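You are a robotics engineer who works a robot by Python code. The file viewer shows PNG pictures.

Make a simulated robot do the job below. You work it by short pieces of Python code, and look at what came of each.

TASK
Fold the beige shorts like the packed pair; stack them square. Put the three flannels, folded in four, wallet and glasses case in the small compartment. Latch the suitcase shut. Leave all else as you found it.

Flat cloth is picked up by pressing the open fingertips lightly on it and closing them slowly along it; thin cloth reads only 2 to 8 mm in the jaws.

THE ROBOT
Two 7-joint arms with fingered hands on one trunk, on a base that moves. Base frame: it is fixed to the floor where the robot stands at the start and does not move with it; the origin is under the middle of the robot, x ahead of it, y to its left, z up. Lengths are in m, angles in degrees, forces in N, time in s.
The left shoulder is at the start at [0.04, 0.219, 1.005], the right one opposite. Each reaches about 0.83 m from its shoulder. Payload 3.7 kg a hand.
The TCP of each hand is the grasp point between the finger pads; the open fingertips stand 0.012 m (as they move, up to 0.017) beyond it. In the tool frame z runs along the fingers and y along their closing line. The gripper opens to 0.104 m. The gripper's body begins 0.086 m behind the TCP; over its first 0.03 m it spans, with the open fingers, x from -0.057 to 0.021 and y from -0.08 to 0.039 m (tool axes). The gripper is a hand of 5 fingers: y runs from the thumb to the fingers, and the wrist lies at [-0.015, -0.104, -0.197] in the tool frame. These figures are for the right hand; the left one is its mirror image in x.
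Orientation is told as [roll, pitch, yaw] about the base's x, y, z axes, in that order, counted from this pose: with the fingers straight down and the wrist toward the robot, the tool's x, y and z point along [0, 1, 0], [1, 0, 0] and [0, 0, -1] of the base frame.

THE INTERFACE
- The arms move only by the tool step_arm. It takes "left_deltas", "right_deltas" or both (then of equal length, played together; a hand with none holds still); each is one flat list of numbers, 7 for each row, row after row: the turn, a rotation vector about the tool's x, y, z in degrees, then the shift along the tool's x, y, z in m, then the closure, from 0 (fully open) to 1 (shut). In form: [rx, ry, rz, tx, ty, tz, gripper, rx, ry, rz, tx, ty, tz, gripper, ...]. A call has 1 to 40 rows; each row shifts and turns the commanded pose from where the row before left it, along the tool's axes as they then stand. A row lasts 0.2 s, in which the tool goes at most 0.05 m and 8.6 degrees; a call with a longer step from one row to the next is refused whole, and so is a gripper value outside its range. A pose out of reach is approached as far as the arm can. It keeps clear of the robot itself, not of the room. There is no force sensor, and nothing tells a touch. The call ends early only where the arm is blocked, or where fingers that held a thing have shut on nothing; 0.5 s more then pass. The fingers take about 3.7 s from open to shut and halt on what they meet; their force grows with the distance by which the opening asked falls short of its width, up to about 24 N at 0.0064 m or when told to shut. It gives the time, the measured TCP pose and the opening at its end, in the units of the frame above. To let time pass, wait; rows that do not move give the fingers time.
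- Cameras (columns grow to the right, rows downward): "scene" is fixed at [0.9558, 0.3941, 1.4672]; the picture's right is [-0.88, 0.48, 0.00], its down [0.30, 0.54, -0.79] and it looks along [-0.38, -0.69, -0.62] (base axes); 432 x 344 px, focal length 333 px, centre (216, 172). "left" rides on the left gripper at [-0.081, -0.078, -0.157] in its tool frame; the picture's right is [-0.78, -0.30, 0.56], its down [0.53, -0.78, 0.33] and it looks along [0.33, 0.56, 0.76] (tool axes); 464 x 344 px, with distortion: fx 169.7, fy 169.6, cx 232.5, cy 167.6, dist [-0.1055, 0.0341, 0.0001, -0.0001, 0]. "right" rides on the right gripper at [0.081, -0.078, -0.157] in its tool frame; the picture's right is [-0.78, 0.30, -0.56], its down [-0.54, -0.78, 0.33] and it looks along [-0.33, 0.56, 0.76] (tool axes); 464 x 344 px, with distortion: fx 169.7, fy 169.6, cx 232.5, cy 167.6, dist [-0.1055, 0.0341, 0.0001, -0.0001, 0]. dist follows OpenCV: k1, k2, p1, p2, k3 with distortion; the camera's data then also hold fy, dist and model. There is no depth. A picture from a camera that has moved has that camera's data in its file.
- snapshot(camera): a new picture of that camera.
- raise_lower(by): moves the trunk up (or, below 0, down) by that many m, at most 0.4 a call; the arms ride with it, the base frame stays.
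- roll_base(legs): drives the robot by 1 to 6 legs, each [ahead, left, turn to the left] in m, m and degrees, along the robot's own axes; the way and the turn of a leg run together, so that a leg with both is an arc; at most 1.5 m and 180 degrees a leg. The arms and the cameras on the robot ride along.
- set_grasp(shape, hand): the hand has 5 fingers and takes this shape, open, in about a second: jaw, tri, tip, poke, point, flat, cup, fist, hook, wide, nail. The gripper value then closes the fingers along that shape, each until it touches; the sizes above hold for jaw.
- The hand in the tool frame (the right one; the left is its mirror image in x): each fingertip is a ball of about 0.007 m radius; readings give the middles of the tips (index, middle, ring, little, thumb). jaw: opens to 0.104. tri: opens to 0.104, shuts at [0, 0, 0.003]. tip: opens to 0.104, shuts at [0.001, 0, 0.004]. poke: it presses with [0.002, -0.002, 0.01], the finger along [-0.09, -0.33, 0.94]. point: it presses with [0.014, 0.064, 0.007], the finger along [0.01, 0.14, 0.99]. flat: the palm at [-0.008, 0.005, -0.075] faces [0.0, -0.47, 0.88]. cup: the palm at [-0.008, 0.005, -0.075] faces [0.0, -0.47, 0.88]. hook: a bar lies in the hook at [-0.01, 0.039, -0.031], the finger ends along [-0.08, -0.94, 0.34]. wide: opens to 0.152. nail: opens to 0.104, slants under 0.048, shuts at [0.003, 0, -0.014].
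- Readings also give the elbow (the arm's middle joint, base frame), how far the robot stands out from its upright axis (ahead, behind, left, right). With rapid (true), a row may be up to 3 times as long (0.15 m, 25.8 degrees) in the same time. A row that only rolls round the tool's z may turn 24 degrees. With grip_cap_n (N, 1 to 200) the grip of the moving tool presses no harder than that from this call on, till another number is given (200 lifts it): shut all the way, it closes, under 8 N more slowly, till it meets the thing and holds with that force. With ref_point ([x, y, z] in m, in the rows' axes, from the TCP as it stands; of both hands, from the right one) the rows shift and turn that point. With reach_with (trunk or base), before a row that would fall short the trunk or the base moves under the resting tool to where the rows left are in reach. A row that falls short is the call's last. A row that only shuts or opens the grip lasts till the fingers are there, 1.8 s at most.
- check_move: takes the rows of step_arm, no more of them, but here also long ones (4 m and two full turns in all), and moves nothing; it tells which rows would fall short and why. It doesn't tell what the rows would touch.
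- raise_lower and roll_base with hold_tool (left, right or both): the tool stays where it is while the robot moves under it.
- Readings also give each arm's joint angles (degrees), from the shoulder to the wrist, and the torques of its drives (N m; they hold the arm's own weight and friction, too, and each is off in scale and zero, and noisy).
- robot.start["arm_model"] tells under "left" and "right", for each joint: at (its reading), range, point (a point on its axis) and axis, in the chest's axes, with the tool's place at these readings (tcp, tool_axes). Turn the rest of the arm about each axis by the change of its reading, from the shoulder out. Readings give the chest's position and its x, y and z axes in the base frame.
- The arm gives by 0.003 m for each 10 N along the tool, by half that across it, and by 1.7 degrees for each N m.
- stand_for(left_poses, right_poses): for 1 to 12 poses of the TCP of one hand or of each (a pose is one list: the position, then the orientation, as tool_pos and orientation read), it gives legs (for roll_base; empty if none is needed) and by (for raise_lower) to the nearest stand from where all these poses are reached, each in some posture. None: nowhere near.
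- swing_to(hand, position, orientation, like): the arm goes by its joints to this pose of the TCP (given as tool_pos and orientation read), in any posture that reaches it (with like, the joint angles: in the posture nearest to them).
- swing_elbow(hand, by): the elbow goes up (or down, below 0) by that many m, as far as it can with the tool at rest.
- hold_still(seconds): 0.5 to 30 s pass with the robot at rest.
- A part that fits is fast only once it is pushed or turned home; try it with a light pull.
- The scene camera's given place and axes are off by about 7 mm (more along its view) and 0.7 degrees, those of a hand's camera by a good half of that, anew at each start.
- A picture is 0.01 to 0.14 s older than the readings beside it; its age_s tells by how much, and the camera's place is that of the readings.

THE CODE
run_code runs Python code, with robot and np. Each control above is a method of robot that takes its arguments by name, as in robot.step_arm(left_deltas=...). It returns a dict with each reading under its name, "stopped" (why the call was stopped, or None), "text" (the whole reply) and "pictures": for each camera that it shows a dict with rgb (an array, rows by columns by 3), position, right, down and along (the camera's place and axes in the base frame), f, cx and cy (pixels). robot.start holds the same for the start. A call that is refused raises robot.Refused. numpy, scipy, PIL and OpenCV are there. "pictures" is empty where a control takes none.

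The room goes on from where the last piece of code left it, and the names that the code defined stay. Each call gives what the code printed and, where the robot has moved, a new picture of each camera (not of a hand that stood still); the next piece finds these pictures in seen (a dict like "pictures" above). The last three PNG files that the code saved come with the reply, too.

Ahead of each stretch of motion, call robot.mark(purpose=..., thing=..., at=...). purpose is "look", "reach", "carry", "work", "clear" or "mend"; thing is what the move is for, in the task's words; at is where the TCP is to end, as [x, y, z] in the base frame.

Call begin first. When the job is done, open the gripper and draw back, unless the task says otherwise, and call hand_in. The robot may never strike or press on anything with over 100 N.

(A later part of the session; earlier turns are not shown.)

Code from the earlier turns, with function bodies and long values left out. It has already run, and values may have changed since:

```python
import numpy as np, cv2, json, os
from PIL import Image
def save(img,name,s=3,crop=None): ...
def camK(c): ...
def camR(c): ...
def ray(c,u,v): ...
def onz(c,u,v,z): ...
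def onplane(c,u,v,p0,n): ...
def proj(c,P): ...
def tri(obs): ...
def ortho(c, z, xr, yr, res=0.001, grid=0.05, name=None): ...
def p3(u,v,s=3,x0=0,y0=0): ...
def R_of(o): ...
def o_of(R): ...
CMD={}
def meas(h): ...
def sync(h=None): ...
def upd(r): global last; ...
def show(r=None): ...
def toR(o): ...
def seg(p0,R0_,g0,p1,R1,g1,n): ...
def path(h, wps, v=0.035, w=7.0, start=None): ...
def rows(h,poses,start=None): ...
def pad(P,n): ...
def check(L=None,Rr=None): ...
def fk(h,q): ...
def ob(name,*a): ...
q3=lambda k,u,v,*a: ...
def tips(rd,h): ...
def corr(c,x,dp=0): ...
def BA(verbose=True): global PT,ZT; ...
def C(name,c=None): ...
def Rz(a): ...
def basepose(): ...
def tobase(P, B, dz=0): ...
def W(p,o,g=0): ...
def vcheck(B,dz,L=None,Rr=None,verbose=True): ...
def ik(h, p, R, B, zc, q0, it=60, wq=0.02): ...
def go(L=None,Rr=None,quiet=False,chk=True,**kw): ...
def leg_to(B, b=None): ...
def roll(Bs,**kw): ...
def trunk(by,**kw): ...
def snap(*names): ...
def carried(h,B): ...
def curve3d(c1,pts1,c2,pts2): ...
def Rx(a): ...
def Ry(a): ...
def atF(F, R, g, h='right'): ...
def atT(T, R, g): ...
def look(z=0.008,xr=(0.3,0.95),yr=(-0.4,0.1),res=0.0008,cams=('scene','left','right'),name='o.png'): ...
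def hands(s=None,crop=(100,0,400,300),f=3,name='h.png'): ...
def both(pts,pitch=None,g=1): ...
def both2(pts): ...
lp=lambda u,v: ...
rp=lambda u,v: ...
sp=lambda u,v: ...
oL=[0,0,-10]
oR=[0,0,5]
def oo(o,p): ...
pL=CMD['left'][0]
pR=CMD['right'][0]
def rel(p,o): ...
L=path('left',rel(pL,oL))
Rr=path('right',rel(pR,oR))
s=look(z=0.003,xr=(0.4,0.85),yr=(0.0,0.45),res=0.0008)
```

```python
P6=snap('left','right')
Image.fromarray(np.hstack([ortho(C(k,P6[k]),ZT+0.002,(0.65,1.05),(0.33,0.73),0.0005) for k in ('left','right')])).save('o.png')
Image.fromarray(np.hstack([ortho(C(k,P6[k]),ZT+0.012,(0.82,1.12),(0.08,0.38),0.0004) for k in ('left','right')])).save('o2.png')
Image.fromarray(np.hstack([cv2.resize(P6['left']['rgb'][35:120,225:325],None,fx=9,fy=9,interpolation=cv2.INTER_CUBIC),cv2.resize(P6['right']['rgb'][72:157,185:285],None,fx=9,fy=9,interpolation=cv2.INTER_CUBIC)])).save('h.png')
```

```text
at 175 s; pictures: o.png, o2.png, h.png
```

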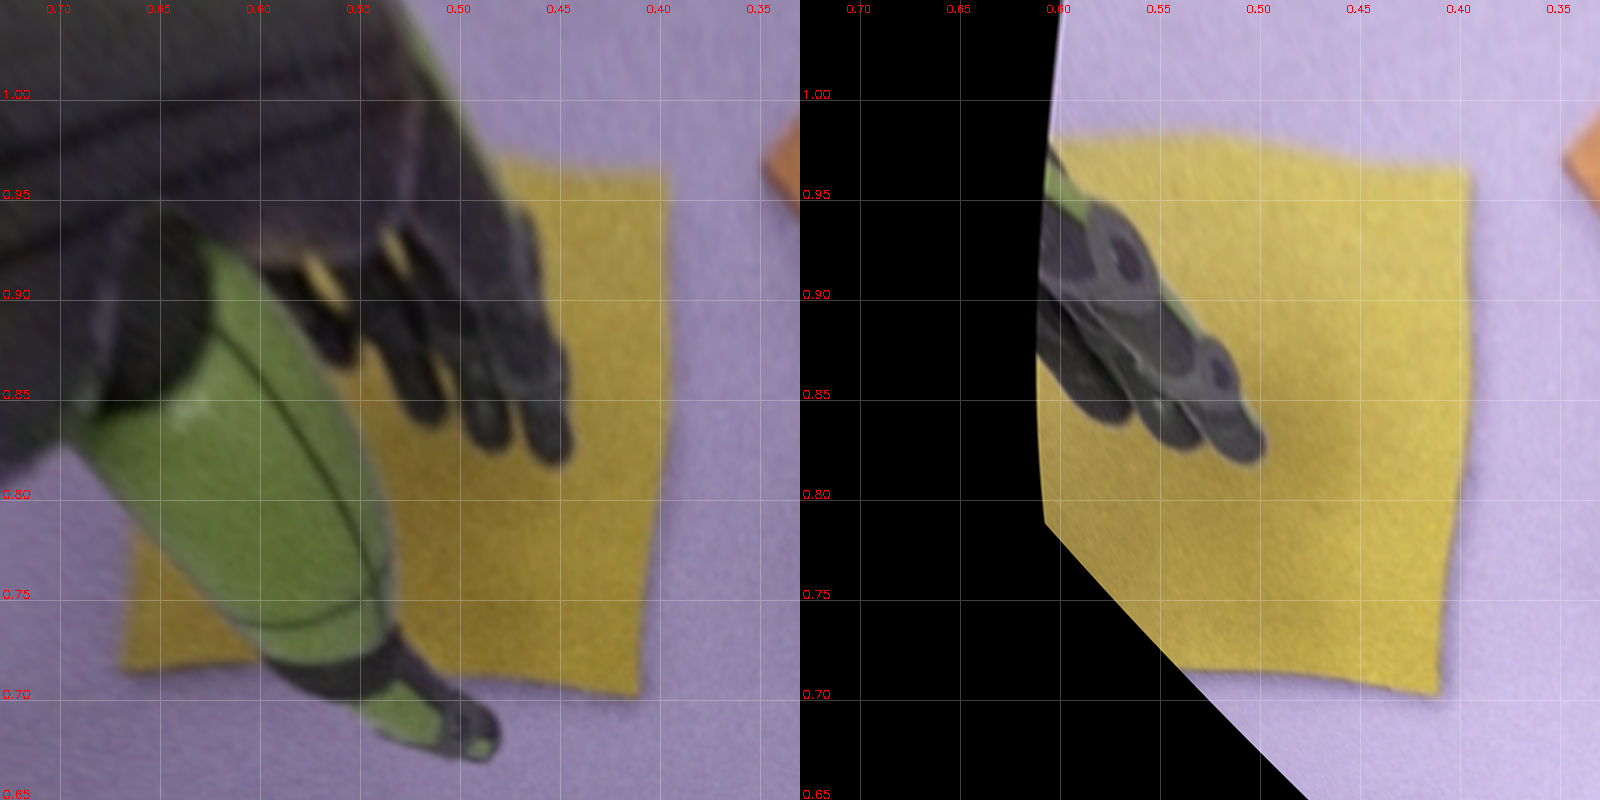

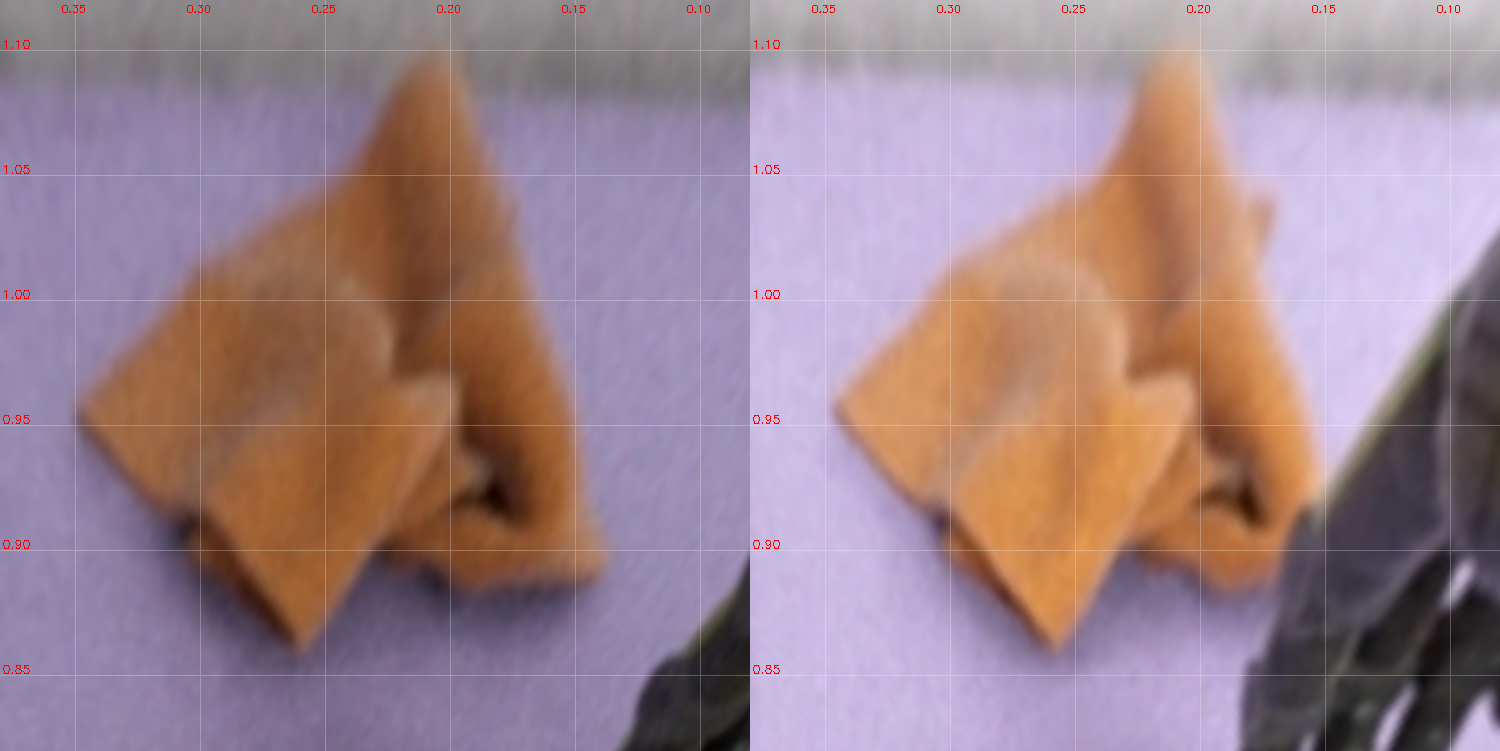

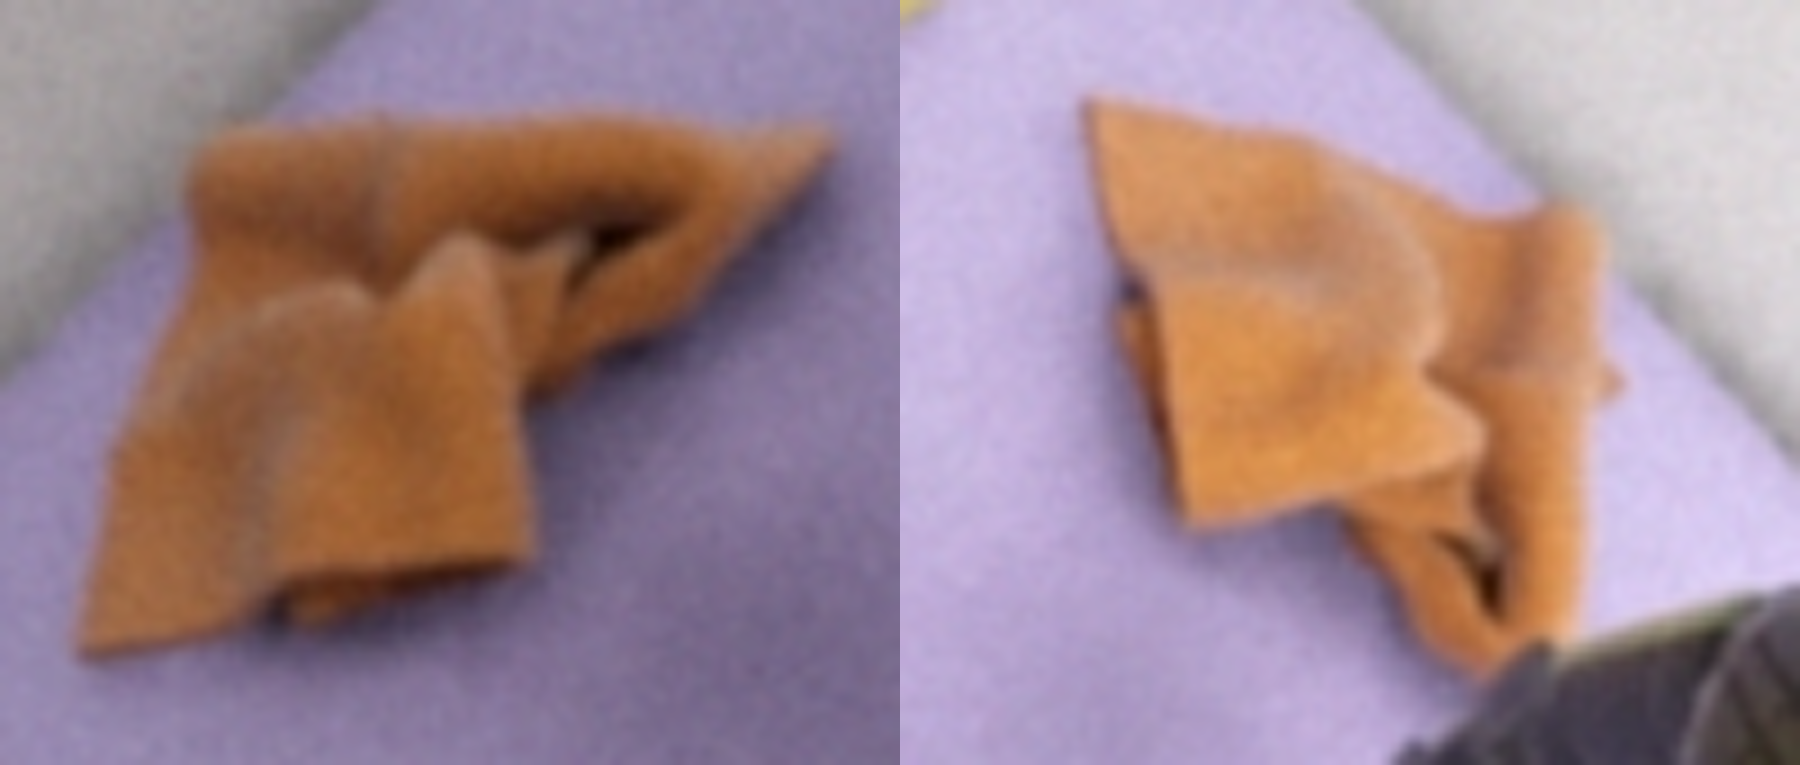

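```python
pYL=np.array([0.8445,0.638,0.7738]); pYR=np.array([0.834,0.426,0.7735])
robot.mark(purpose='reach',thing='yellow flannel',at=pYL.tolist())
oL=[0,-1,-10]; oR=[0,-1,5]
gY=0.48
L=path('left',[(pYL+[-0.02,-0.03,0.075],oL,gY,7),(pYL+[0,0,0.025],oL,gY,2),(pYL+[0,0,0.008],oL,gY,1),(pYL,oL,gY,2)])
Rr=path('right',[(pYR+[-0.02,-0.03,0.075],oR,gY,7),(pYR+[0,0,0.025],oR,gY,2),(pYR+[0,0,0.008],oR,gY,1),(pYR,oR,gY,2)])
go(L,Rr)
P7=look(z=0.002,xr=(0.65,1.05),yr=(0.33,0.73),res=0.0005,cams=('left','right'))
hands(P7)
```

```text
t 178.2 stopped: None
left [0.8465 0.6411 0.7788] [-0.2, -1.1, -9.6] w 0.0538 q [58.9, 19.0, -75.9, 45.6, 56.9, -34.6, 14.9] elb [0.4731, 0.7449, 1.073]
right [0.8346 0.4286 0.7768] [0.1, -1.0, 4.8] w 0.0541 q [62.9, 12.2, -93.0, 58.4, 31.7, -51.6, 74.1] elb [0.5692, 0.182, 1.083]
base [0.2134, 0.3999, 8.0] chest [0.2169, 0.4005, 1.2267] [-0.464, 0.008]
left err [0.002  0.0031 0.005 ] tips [[-0.0066, 0.0339, 0.0038], [0.0104, 0.0326, 0.0042], [0.0274, 0.0354, -0.0004], [0.0416, 0.0374, -0.0124], [0.0013, -0.0362, 0.0034]] tq [12.05, -0.54, 1.8, 1.16, 0.07, 0.15, 0.02]
right err [0.0006 0.0026 0.0033] tips [[0.0056, 0.0342, 0.0034], [-0.0109, 0.0343, 0.0039], [-0.0279, 0.0352, 0.001], [-0.0428, 0.0375, -0.0115], [-0.0006, -0.035, 0.0033]] tq [14.58, -1.23, 3.23, 1.06, -0.23, 0.23, -0.09]
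at 178 s; pictures: scene, right, left, o.png, h.png
```

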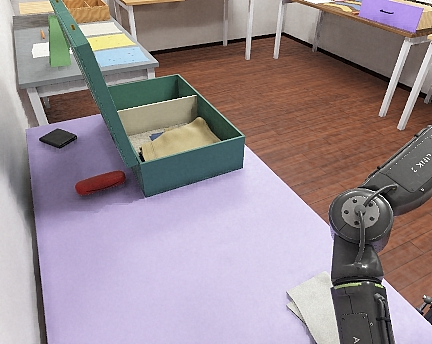

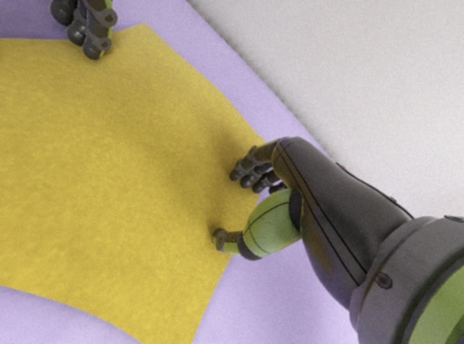

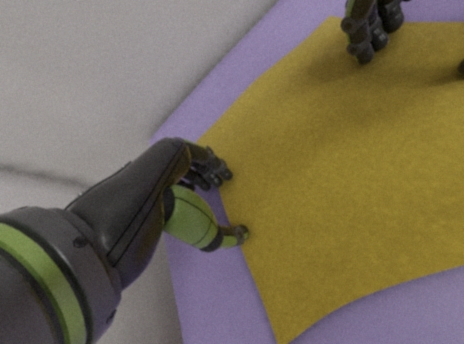

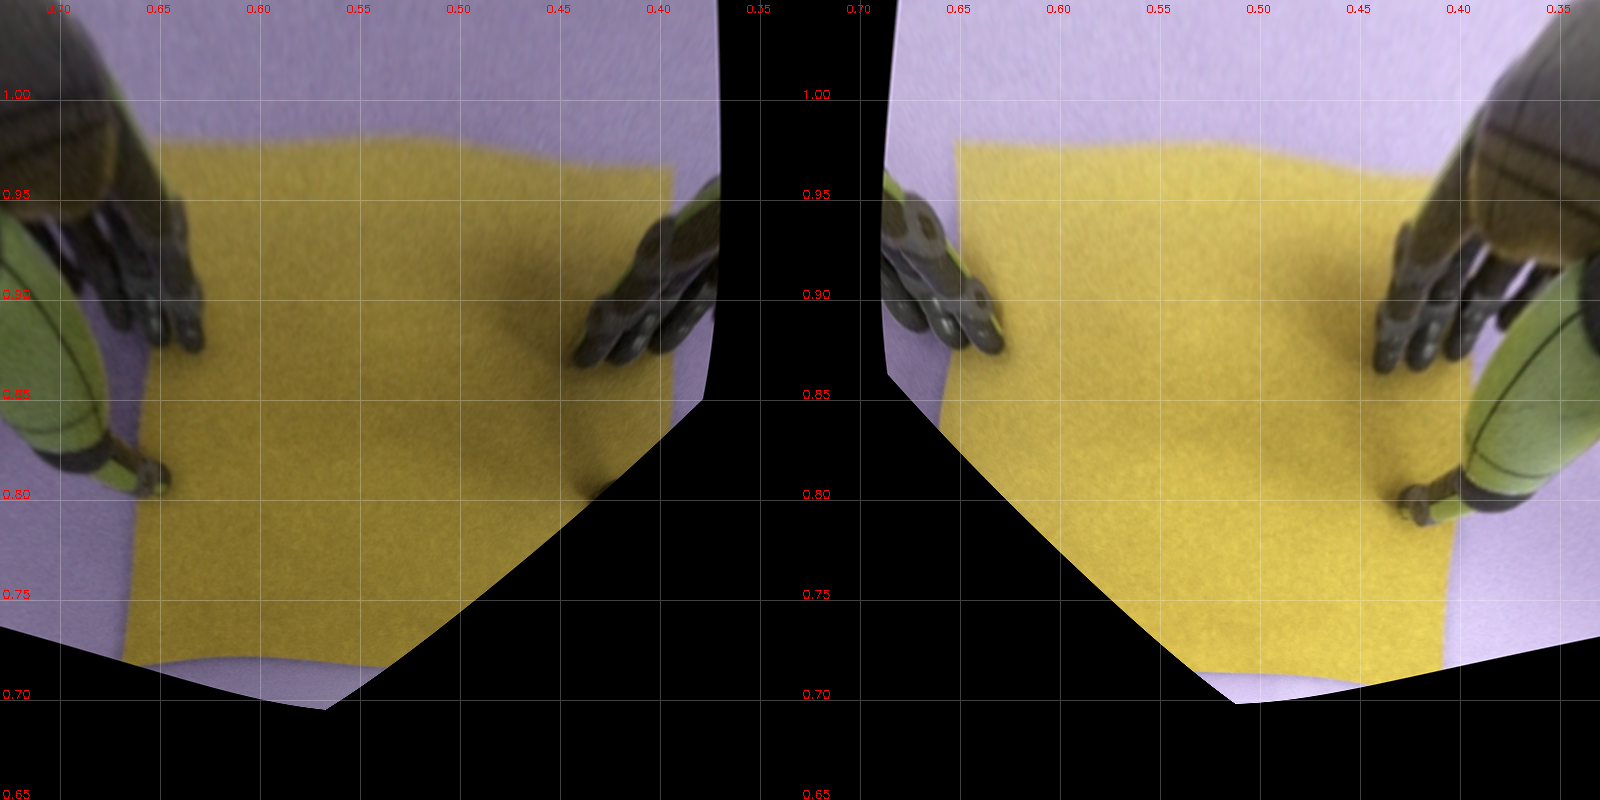

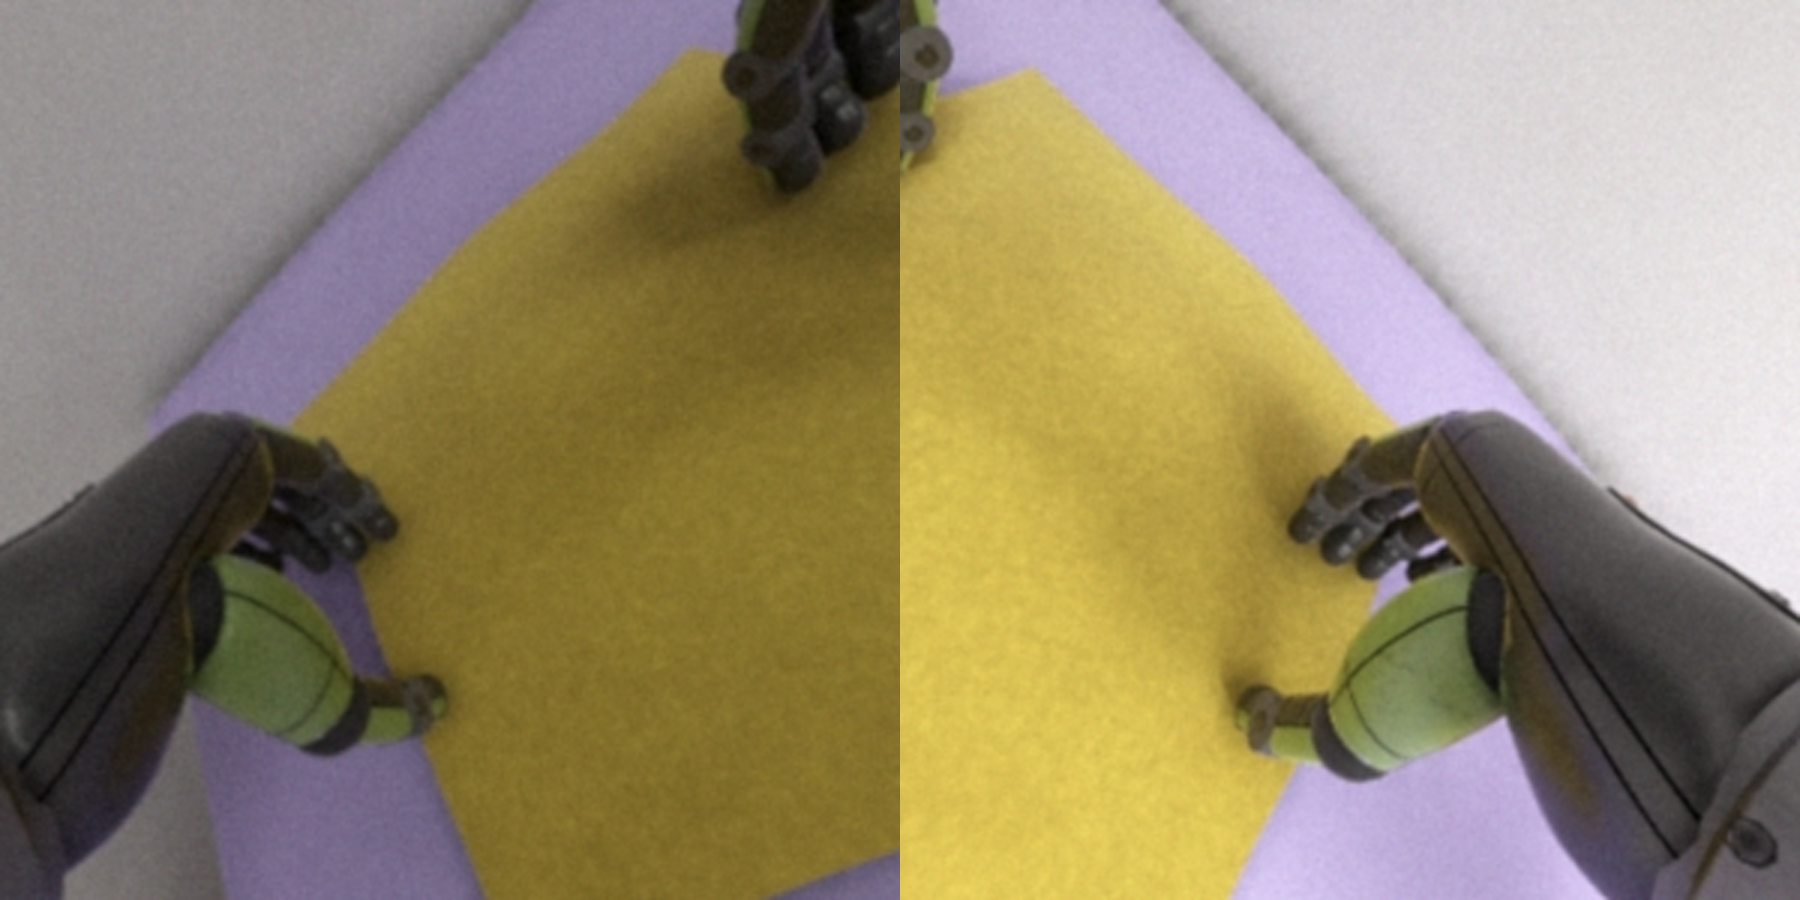

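```python
robot.mark(purpose='work',thing='yellow flannel (first fold)',at=pYL.tolist())
L=path('left',[(pYL+[0,-0.002,0.0013],None,0.61,1),(None,None,1,3)])
Rr=path('right',[(None,None,0.61,1),(None,None,1,3)])
try: go(L,Rr)
except RuntimeError as e: print(e)
P8=look(z=0.002,xr=(0.65,1.05),yr=(0.33,0.73),res=0.0005,cams=('left','right'))
hands(P8)
```

```text
t 180.4 stopped: None
left [0.8474 0.6384 0.7781] [-0.4, -1.5, -10.2] w 0.0109 q [58.8, 19.0, -75.8, 45.9, 57.0, -34.1, 14.5] elb [0.473, 0.744, 1.0719]
right [0.8349 0.4295 0.7762] [0.2, -1.1, 4.9] w 0.0125 q [62.9, 12.3, -93.0, 58.6, 31.5, -51.6, 74.3] elb [0.569, 0.1809, 1.0832]
base [0.2135, 0.3999, 8.0] chest [0.2181, 0.401, 1.2262] [-0.464, 0.008]
left err [0.0029 0.0024 0.003 ] tips [[-0.0055, 0.0112, 0.0031], [0.0109, 0.0097, 0.0033], [0.0264, 0.0081, -0.0005], [0.0428, 0.0098, -0.0122], [-0.0008, -0.004, -0.0001]] tq [12.97, 1.32, 2.13, 1.45, -0.08, -0.09, -0.07]
right err [0.0009 0.0035 0.0027] tips [[0.0049, 0.0112, 0.0029], [-0.0108, 0.0121, 0.0027], [-0.0272, 0.0091, 0.0006], [-0.0427, 0.0103, -0.0117], [0.0015, -0.0061, -0.0002]] tq [14.49, -0.49, 3.0, 0.78, -0.2, -0.07, -0.09]
at 181 s; pictures: scene, right, left, o.png, h.png
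```

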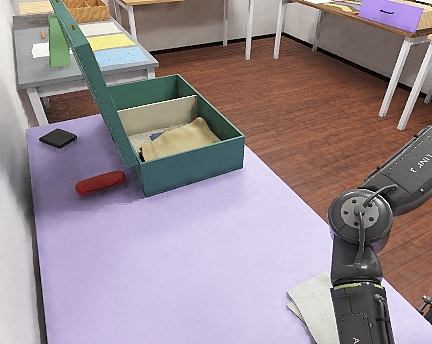

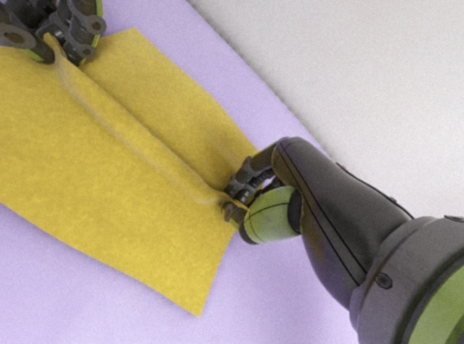

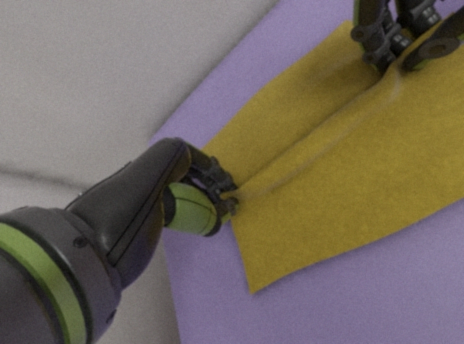

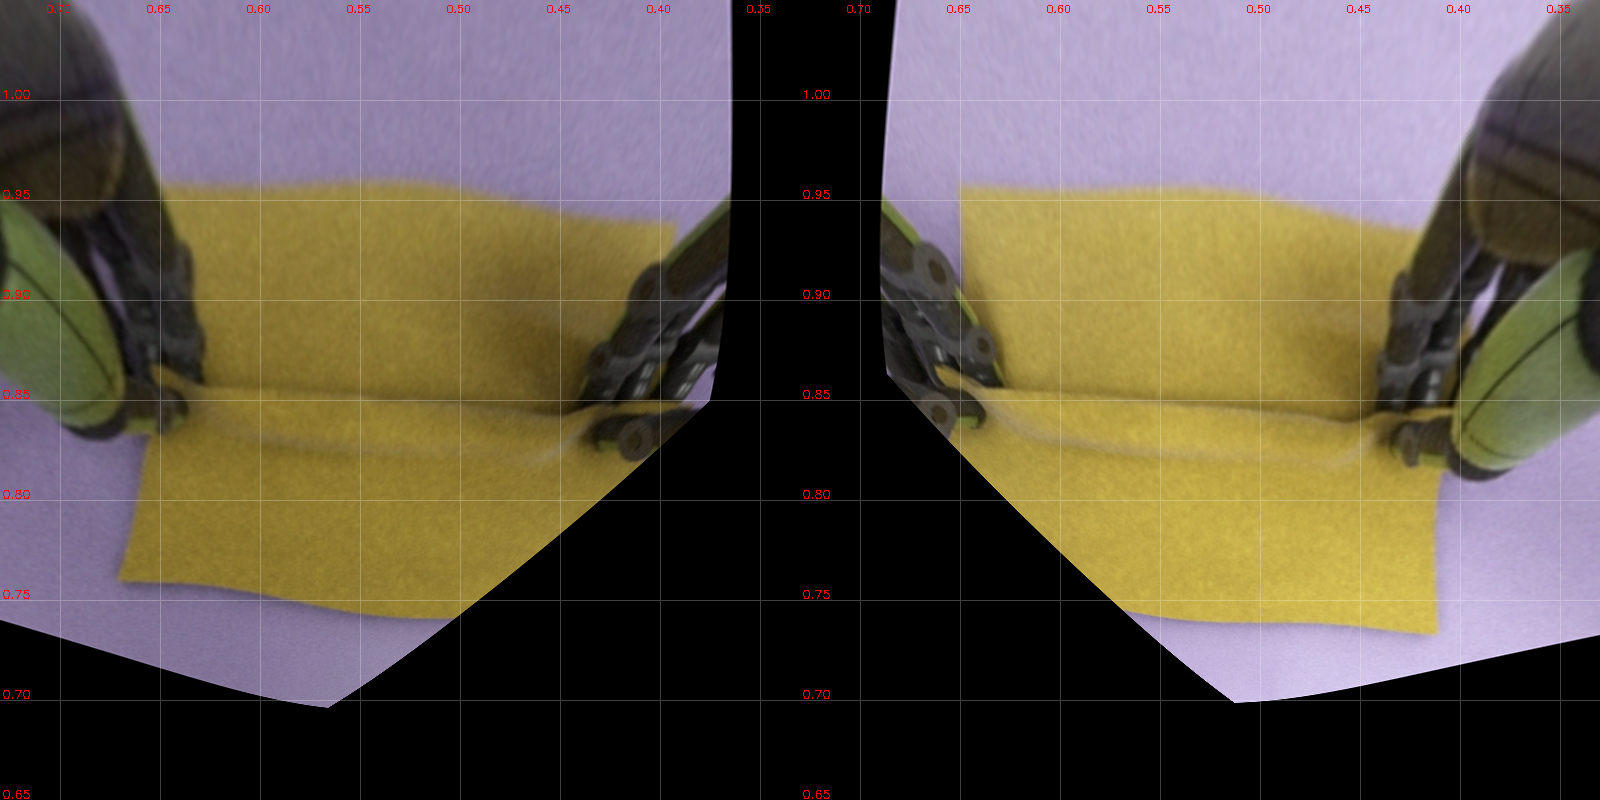

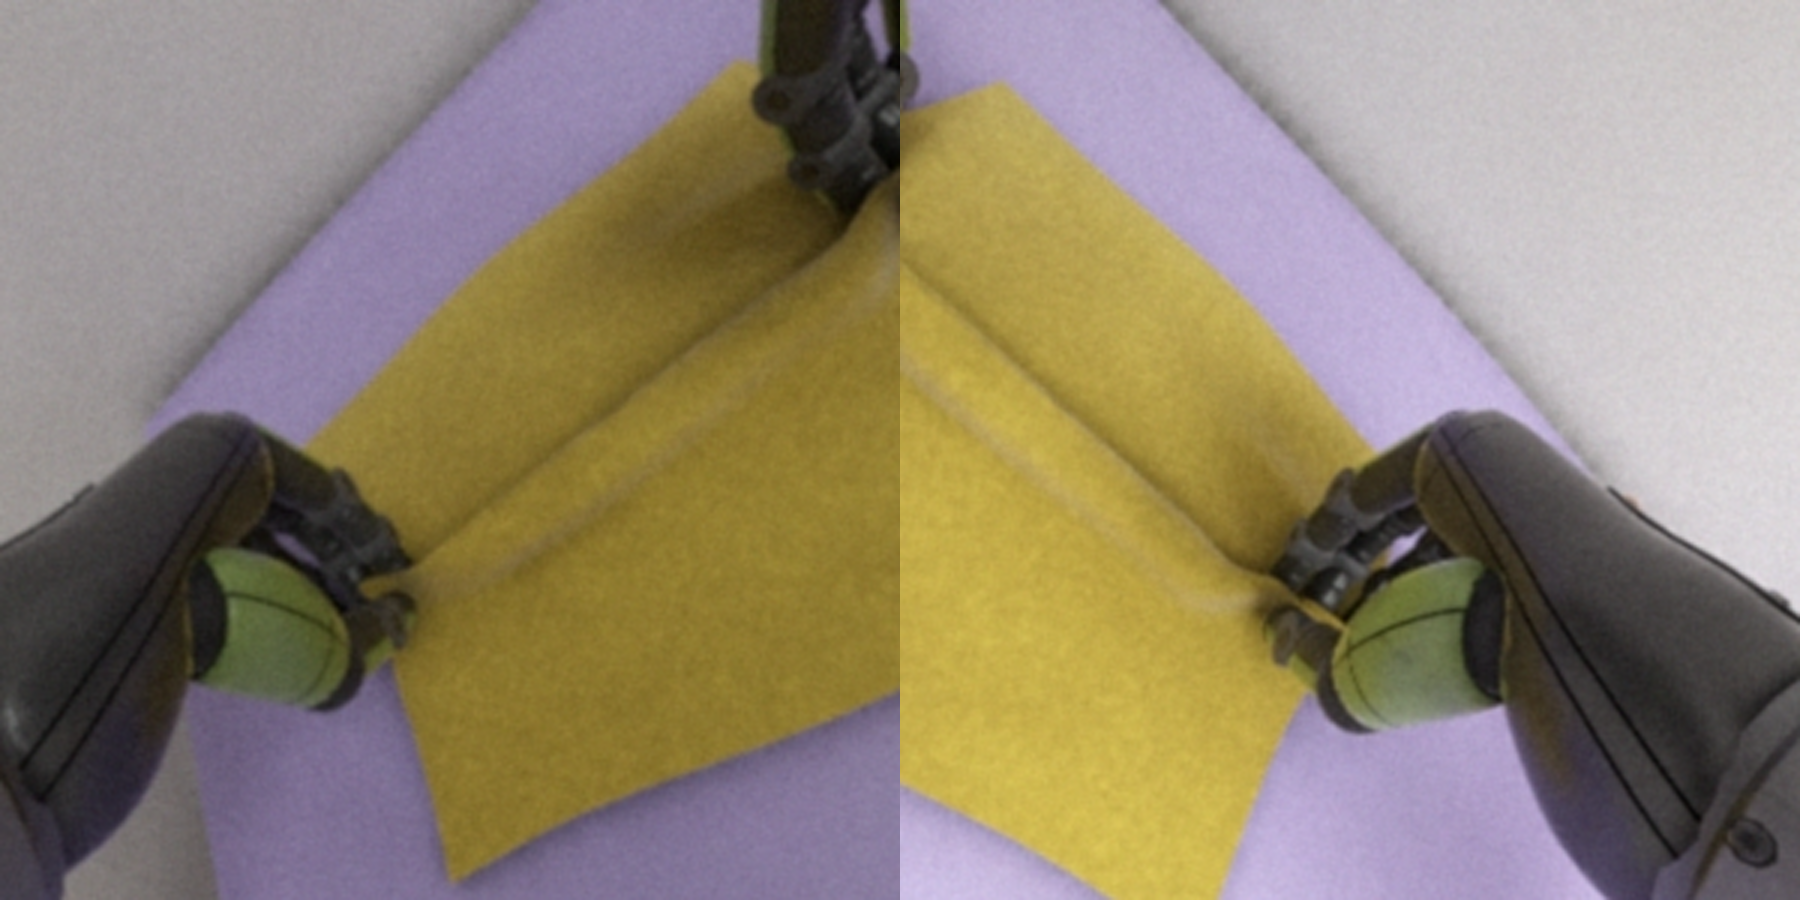

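```python
robot.mark(purpose='work',thing='yellow flannel (first fold)',at=[0.585,0.636,0.79])
d=np.array([0.0105,0.210,0])
wl=[((0.8445,0.636,0.80),-1,2),((0.84,0.636,0.87),0,3),((0.83,0.636,0.922),0,3),((0.81,0.636,0.912),0,2),((0.77,0.636,0.864),-5,2),((0.72,0.636,0.816),-12,3),((0.67,0.636,0.797),-18,2),((0.59,0.636,0.790),-20,3)]
L=path('left',[(p,oo(oL,pt),1,n) for p,pt,n in wl])
Rr=path('right',[(np.array(p)-d,oo(oR,pt),1,n) for p,pt,n in wl])
check(L,Rr)
go(L[:8],Rr[:8])
hands()
```

```text
every row is in reach
left fingertips at the last pose, as now bent (base frame): [[0.601, 0.63, 0.791], [0.602, 0.647, 0.79], [0.602, 0.663, 0.792], [0.602, 0.679, 0.804], [0.586, 0.636, 0.789]]
right fingertips at the last pose, as now bent (base frame): [[0.59, 0.434, 0.791], [0.593, 0.417, 0.792], [0.59, 0.4, 0.792], [0.588, 0.385, 0.805], [0.574, 0.429, 0.788]]
t 183.5 stopped: None
left [0.8303 0.6378 0.9221] [-0.1, 0.0, -10.1] w 0.0 q [69.2, 30.7, -74.0, 72.5, 56.3, -55.0, 25.9] elb [0.4659, 0.8049, 1.132]
right [0.8192 0.4275 0.922 ] [0.0, 0.0, 4.7] w 0.004 q [75.5, 20.9, -87.8, 81.5, 41.8, -70.8, 72.1] elb [0.591, 0.138, 1.1518]
base [0.2135, 0.3999, 8.0] chest [0.2197, 0.4009, 1.2265] [-0.464, 0.008]
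left err [0.0003 0.0018 0.0001] tips [[-0.0017, 0.0121, 0.0053], [0.0104, -0.0023, 0.0003], [0.0266, 0.0008, 0.001], [0.0435, 0.0036, -0.0121], [-0.0037, -0.0021, 0.0003]] tq [16.33, 0.89, 5.55, 1.85, -0.27, 0.79, 0.07]
right err [-0.0003  0.0015  0.    ] tips [[0.0104, 0.0106, 0.0043], [-0.0112, 0.0089, 0.0035], [-0.0279, 0.0038, -0.0007], [-0.043, 0.0049, -0.0119], [0.0027, -0.0073, 0.0004]] tq [17.27, 0.36, 5.63, 1.31, -0.78, 0.28, 0.02]
at 184 s; pictures: scene, right, left, h.png
```

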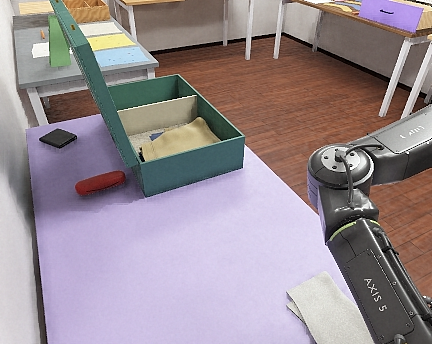

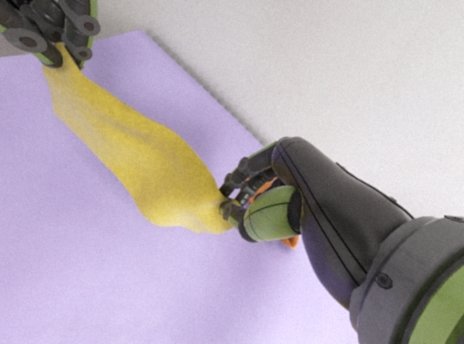

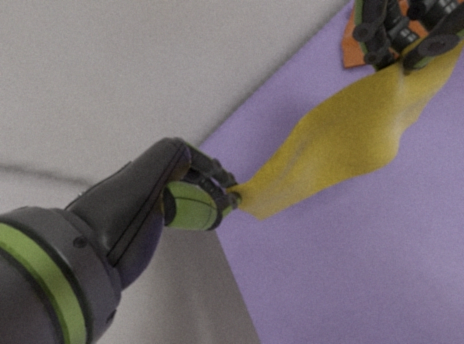

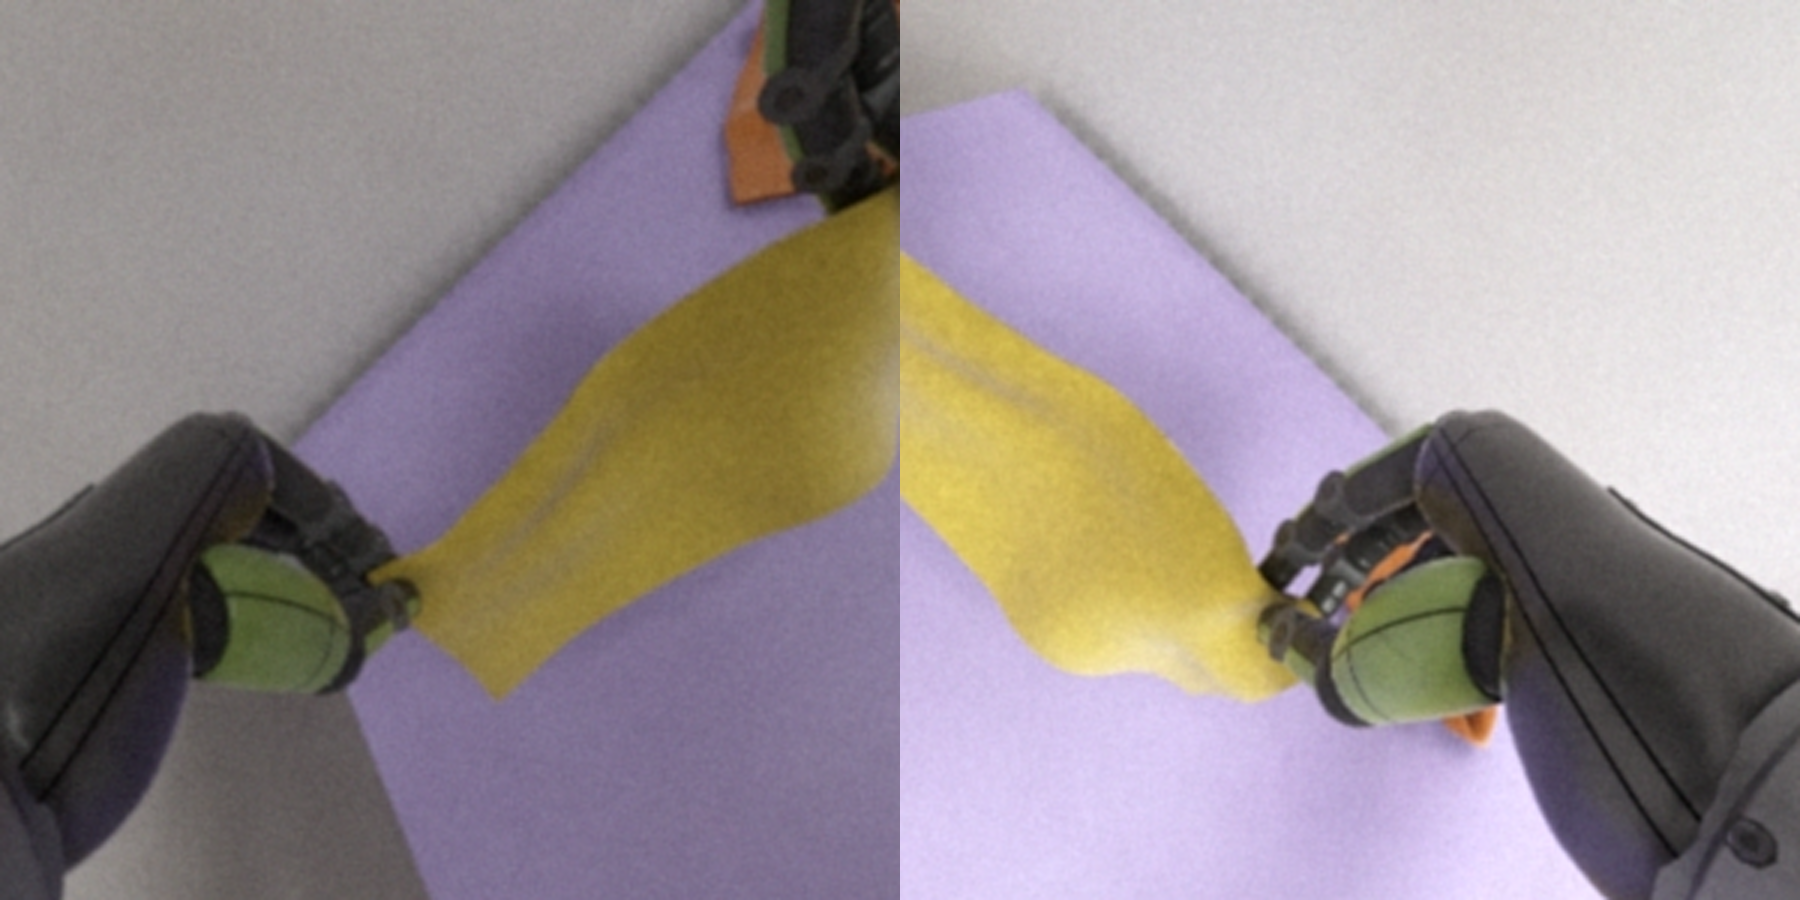

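```python
d=np.array([0.0105,0.215,0])
L=path('left',[(p,oo(oL,pt),1,n) for p,pt,n in wl[3:]])
Rr=path('right',[(np.array(p)-d,oo(oR,pt),1,n) for p,pt,n in wl[3:]])
try: go(L,Rr)
except RuntimeError as e: print(e)
s=look(z=0.003,xr=(0.5,0.85),yr=(0.33,0.73),res=0.0005,cams=('left','right'))
hands(s)
```

```text
t 188.9 stopped: None
left [0.5903 0.6377 0.7907] [-0.2, -19.7, -9.8] w 0.0 q [14.8, 56.5, -63.0, 116.5, -20.0, -39.2, 76.7] elb [0.2442, 0.8831, 1.0451]
right [0.5792 0.4228 0.7902] [0.1, -19.8, 4.9] w 0.0033 q [47.9, 20.3, -111.0, 112.4, -14.8, -98.8, 110.7] elb [0.5179, 0.1291, 1.017]
base [0.2135, 0.3999, 8.0] chest [0.217, 0.4013, 1.226] [-0.464, 0.008]
left err [0.0003 0.0017 0.0007] tips [[-0.0095, 0.0131, 0.0059], [0.0101, -0.004, -0.0007], [0.0271, -0.0011, 0.0011], [0.0433, 0.0012, -0.012], [-0.0057, 0.0008, 0.0001]] tq [6.54, 6.23, 3.52, 4.47, -0.53, 0.36, 0.06]
right err [-0.0003  0.0018  0.0002] tips [[0.0013, 0.0123, 0.0043], [-0.0112, 0.0089, 0.0035], [-0.0282, 0.0025, 0.0001], [-0.043, 0.0049, -0.0119], [-0.0009, -0.0054, 0.0011]] tq [10.36, -0.89, 3.59, 3.88, -0.88, -0.13, -0.03]
at 189 s; pictures: scene, right, left, o.png, h.png
```

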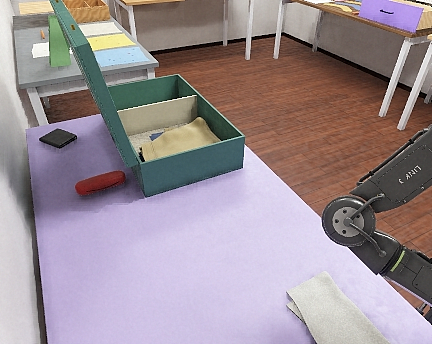

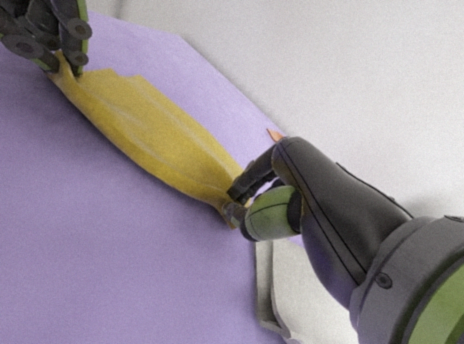

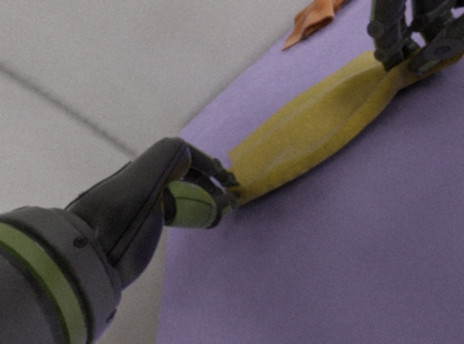

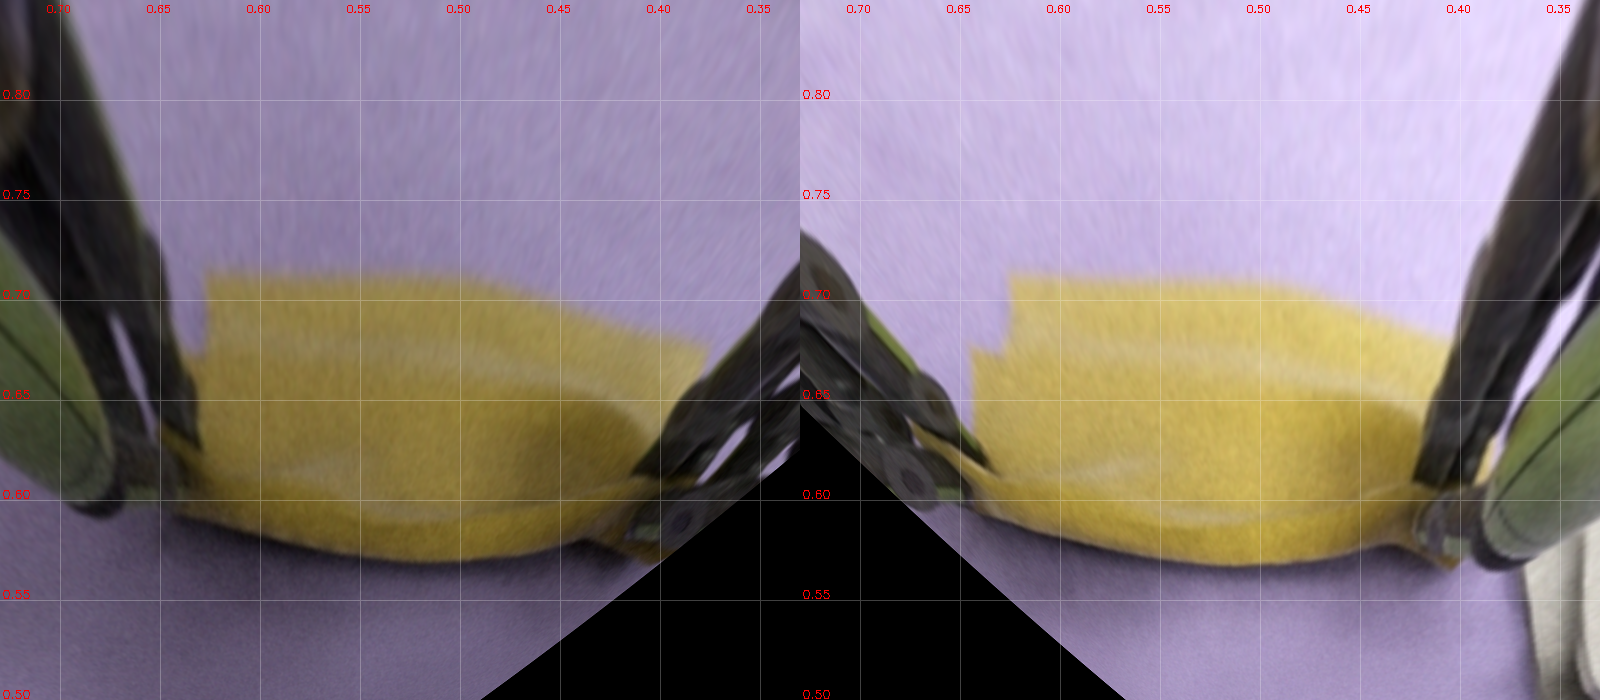

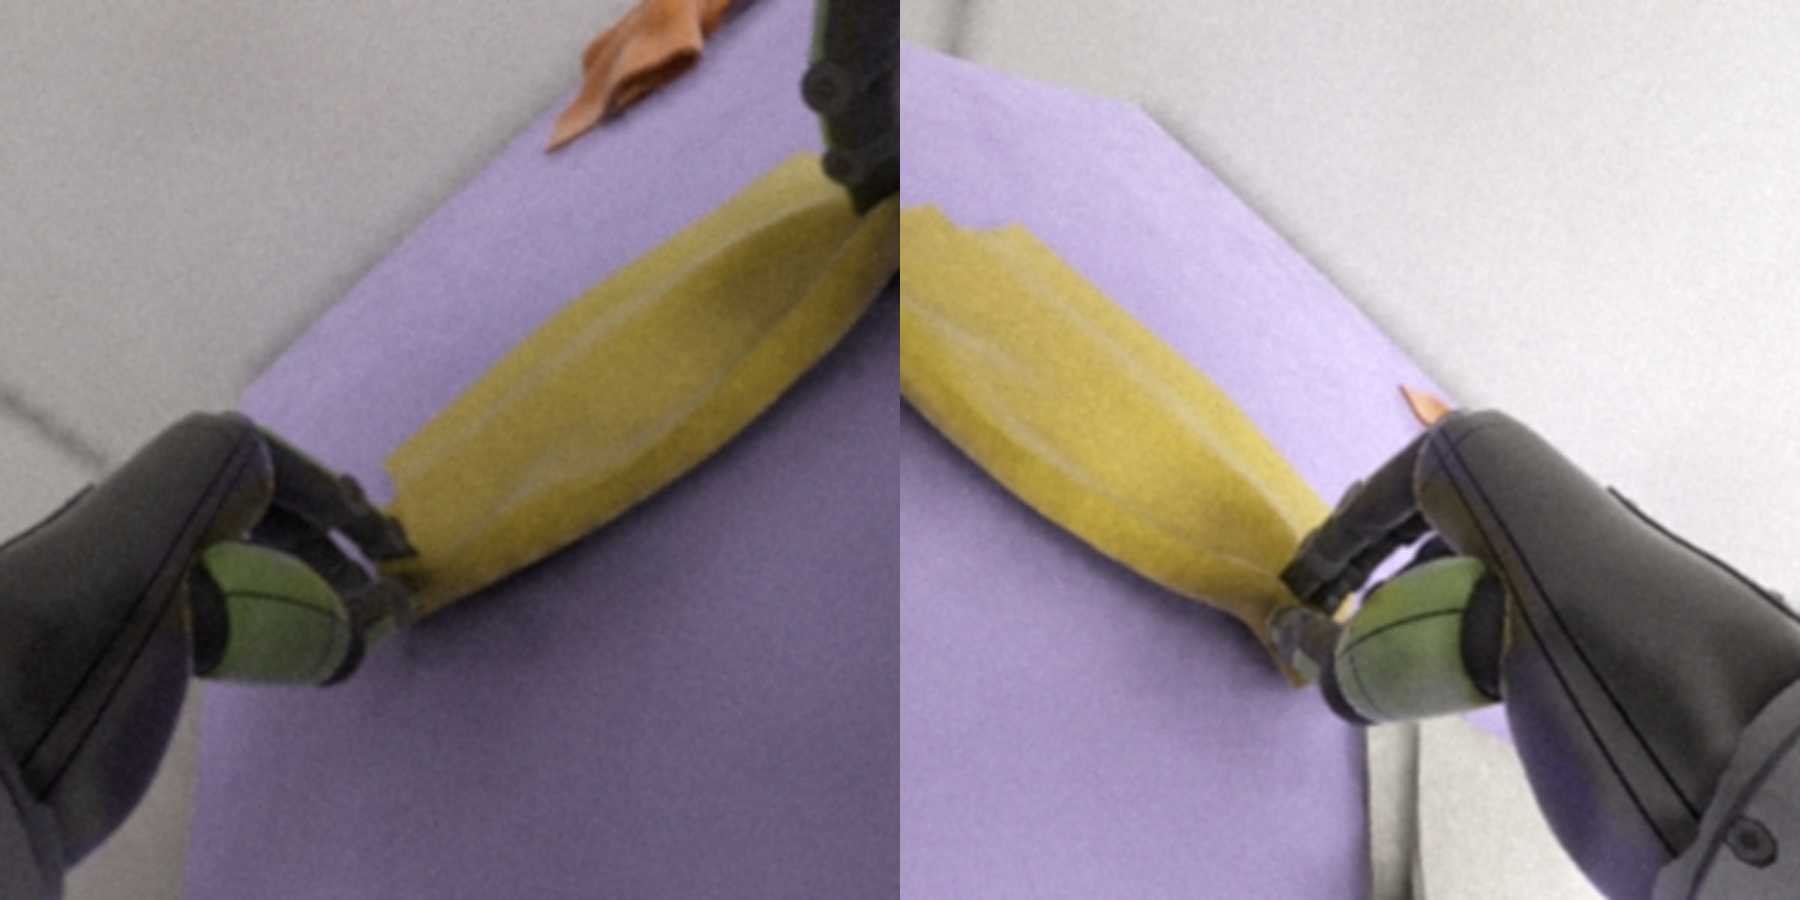

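```python
robot.mark(purpose='mend',thing='yellow flannel (first fold)',at=[0.86,0.636,0.915])
wl=[((0.62,0.636,0.85),-14,2),((0.70,0.636,0.915),-6,3),((0.86,0.636,0.915),0,5)]
L=path('left',[(p,oo(oL,pt),1,n) for p,pt,n in wl])
Rr=path('right',[(np.array(p)-d,oo(oR,pt),1,n) for p,pt,n in wl])
wl2=[((0.83,0.636,0.885),-2,1),((0.77,0.636,0.862),-6,2),((0.70,0.636,0.845),-10,2),((0.64,0.636,0.815),-15,2),((0.59,0.636,0.796),-19,2),((0.555,0.636,0.790),-20,2)]
L2=path('left',[(p,oo(oL,pt),1,n) for p,pt,n in wl2],start=L[-1])
R2=path('right',[(np.array(p)-d,oo(oR,pt),1,n) for p,pt,n in wl2],start=Rr[-1])
check(L+L2,Rr+R2)
try: go(L,Rr)
except RuntimeError as e: print(e)
hands()
```

```text
every row is in reach
left fingertips at the last pose, as now bent (base frame): [[0.568, 0.626, 0.789], [0.554, 0.648, 0.789], [0.56, 0.664, 0.789], [0.561, 0.68, 0.802], [0.555, 0.632, 0.791]]
right fingertips at the last pose, as now bent (base frame): [[0.557, 0.424, 0.791], [0.555, 0.411, 0.79], [0.549, 0.395, 0.791], [0.549, 0.38, 0.803], [0.539, 0.421, 0.787]]
t 192.0 stopped: None
left [0.8613 0.638  0.9143] [0.0, 0.0, -10.2] w 0.0 q [67.4, 24.0, -67.4, 60.7, 55.5, -54.7, 17.2] elb [0.4821, 0.773, 1.1192]
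right [0.85   0.4219 0.9144] [-0.2, -0.1, 5.0] w 0.0026 q [72.3, 18.6, -82.3, 73.0, 40.1, -68.2, 64.3] elb [0.5879, 0.1489, 1.1349]
base [0.2135, 0.3999, 8.0] chest [0.22, 0.4008, 1.2255] [-0.464, 0.008]
left err [ 0.0013  0.002  -0.0007] tips [[-0.0095, 0.0131, 0.0059], [0.0101, -0.004, -0.0007], [0.0271, -0.0011, 0.0011], [0.0433, 0.0012, -0.012], [-0.005, 0.0011, 0.0003]] tq [17.09, 1.26, 4.76, 2.86, -0.3, 0.82, 0.12]
right err [ 0.0005  0.0009 -0.0006] tips [[0.0008, 0.0115, 0.0047], [-0.0112, 0.0089, 0.0035], [-0.0282, 0.0025, 0.0001], [-0.0429, 0.004, -0.0119], [-0.0012, -0.0061, 0.0028]] tq [18.0, -0.38, 5.5, 2.26, -0.75, 0.32, 0.05]
at 193 s; pictures: scene, right, left, h.png
```

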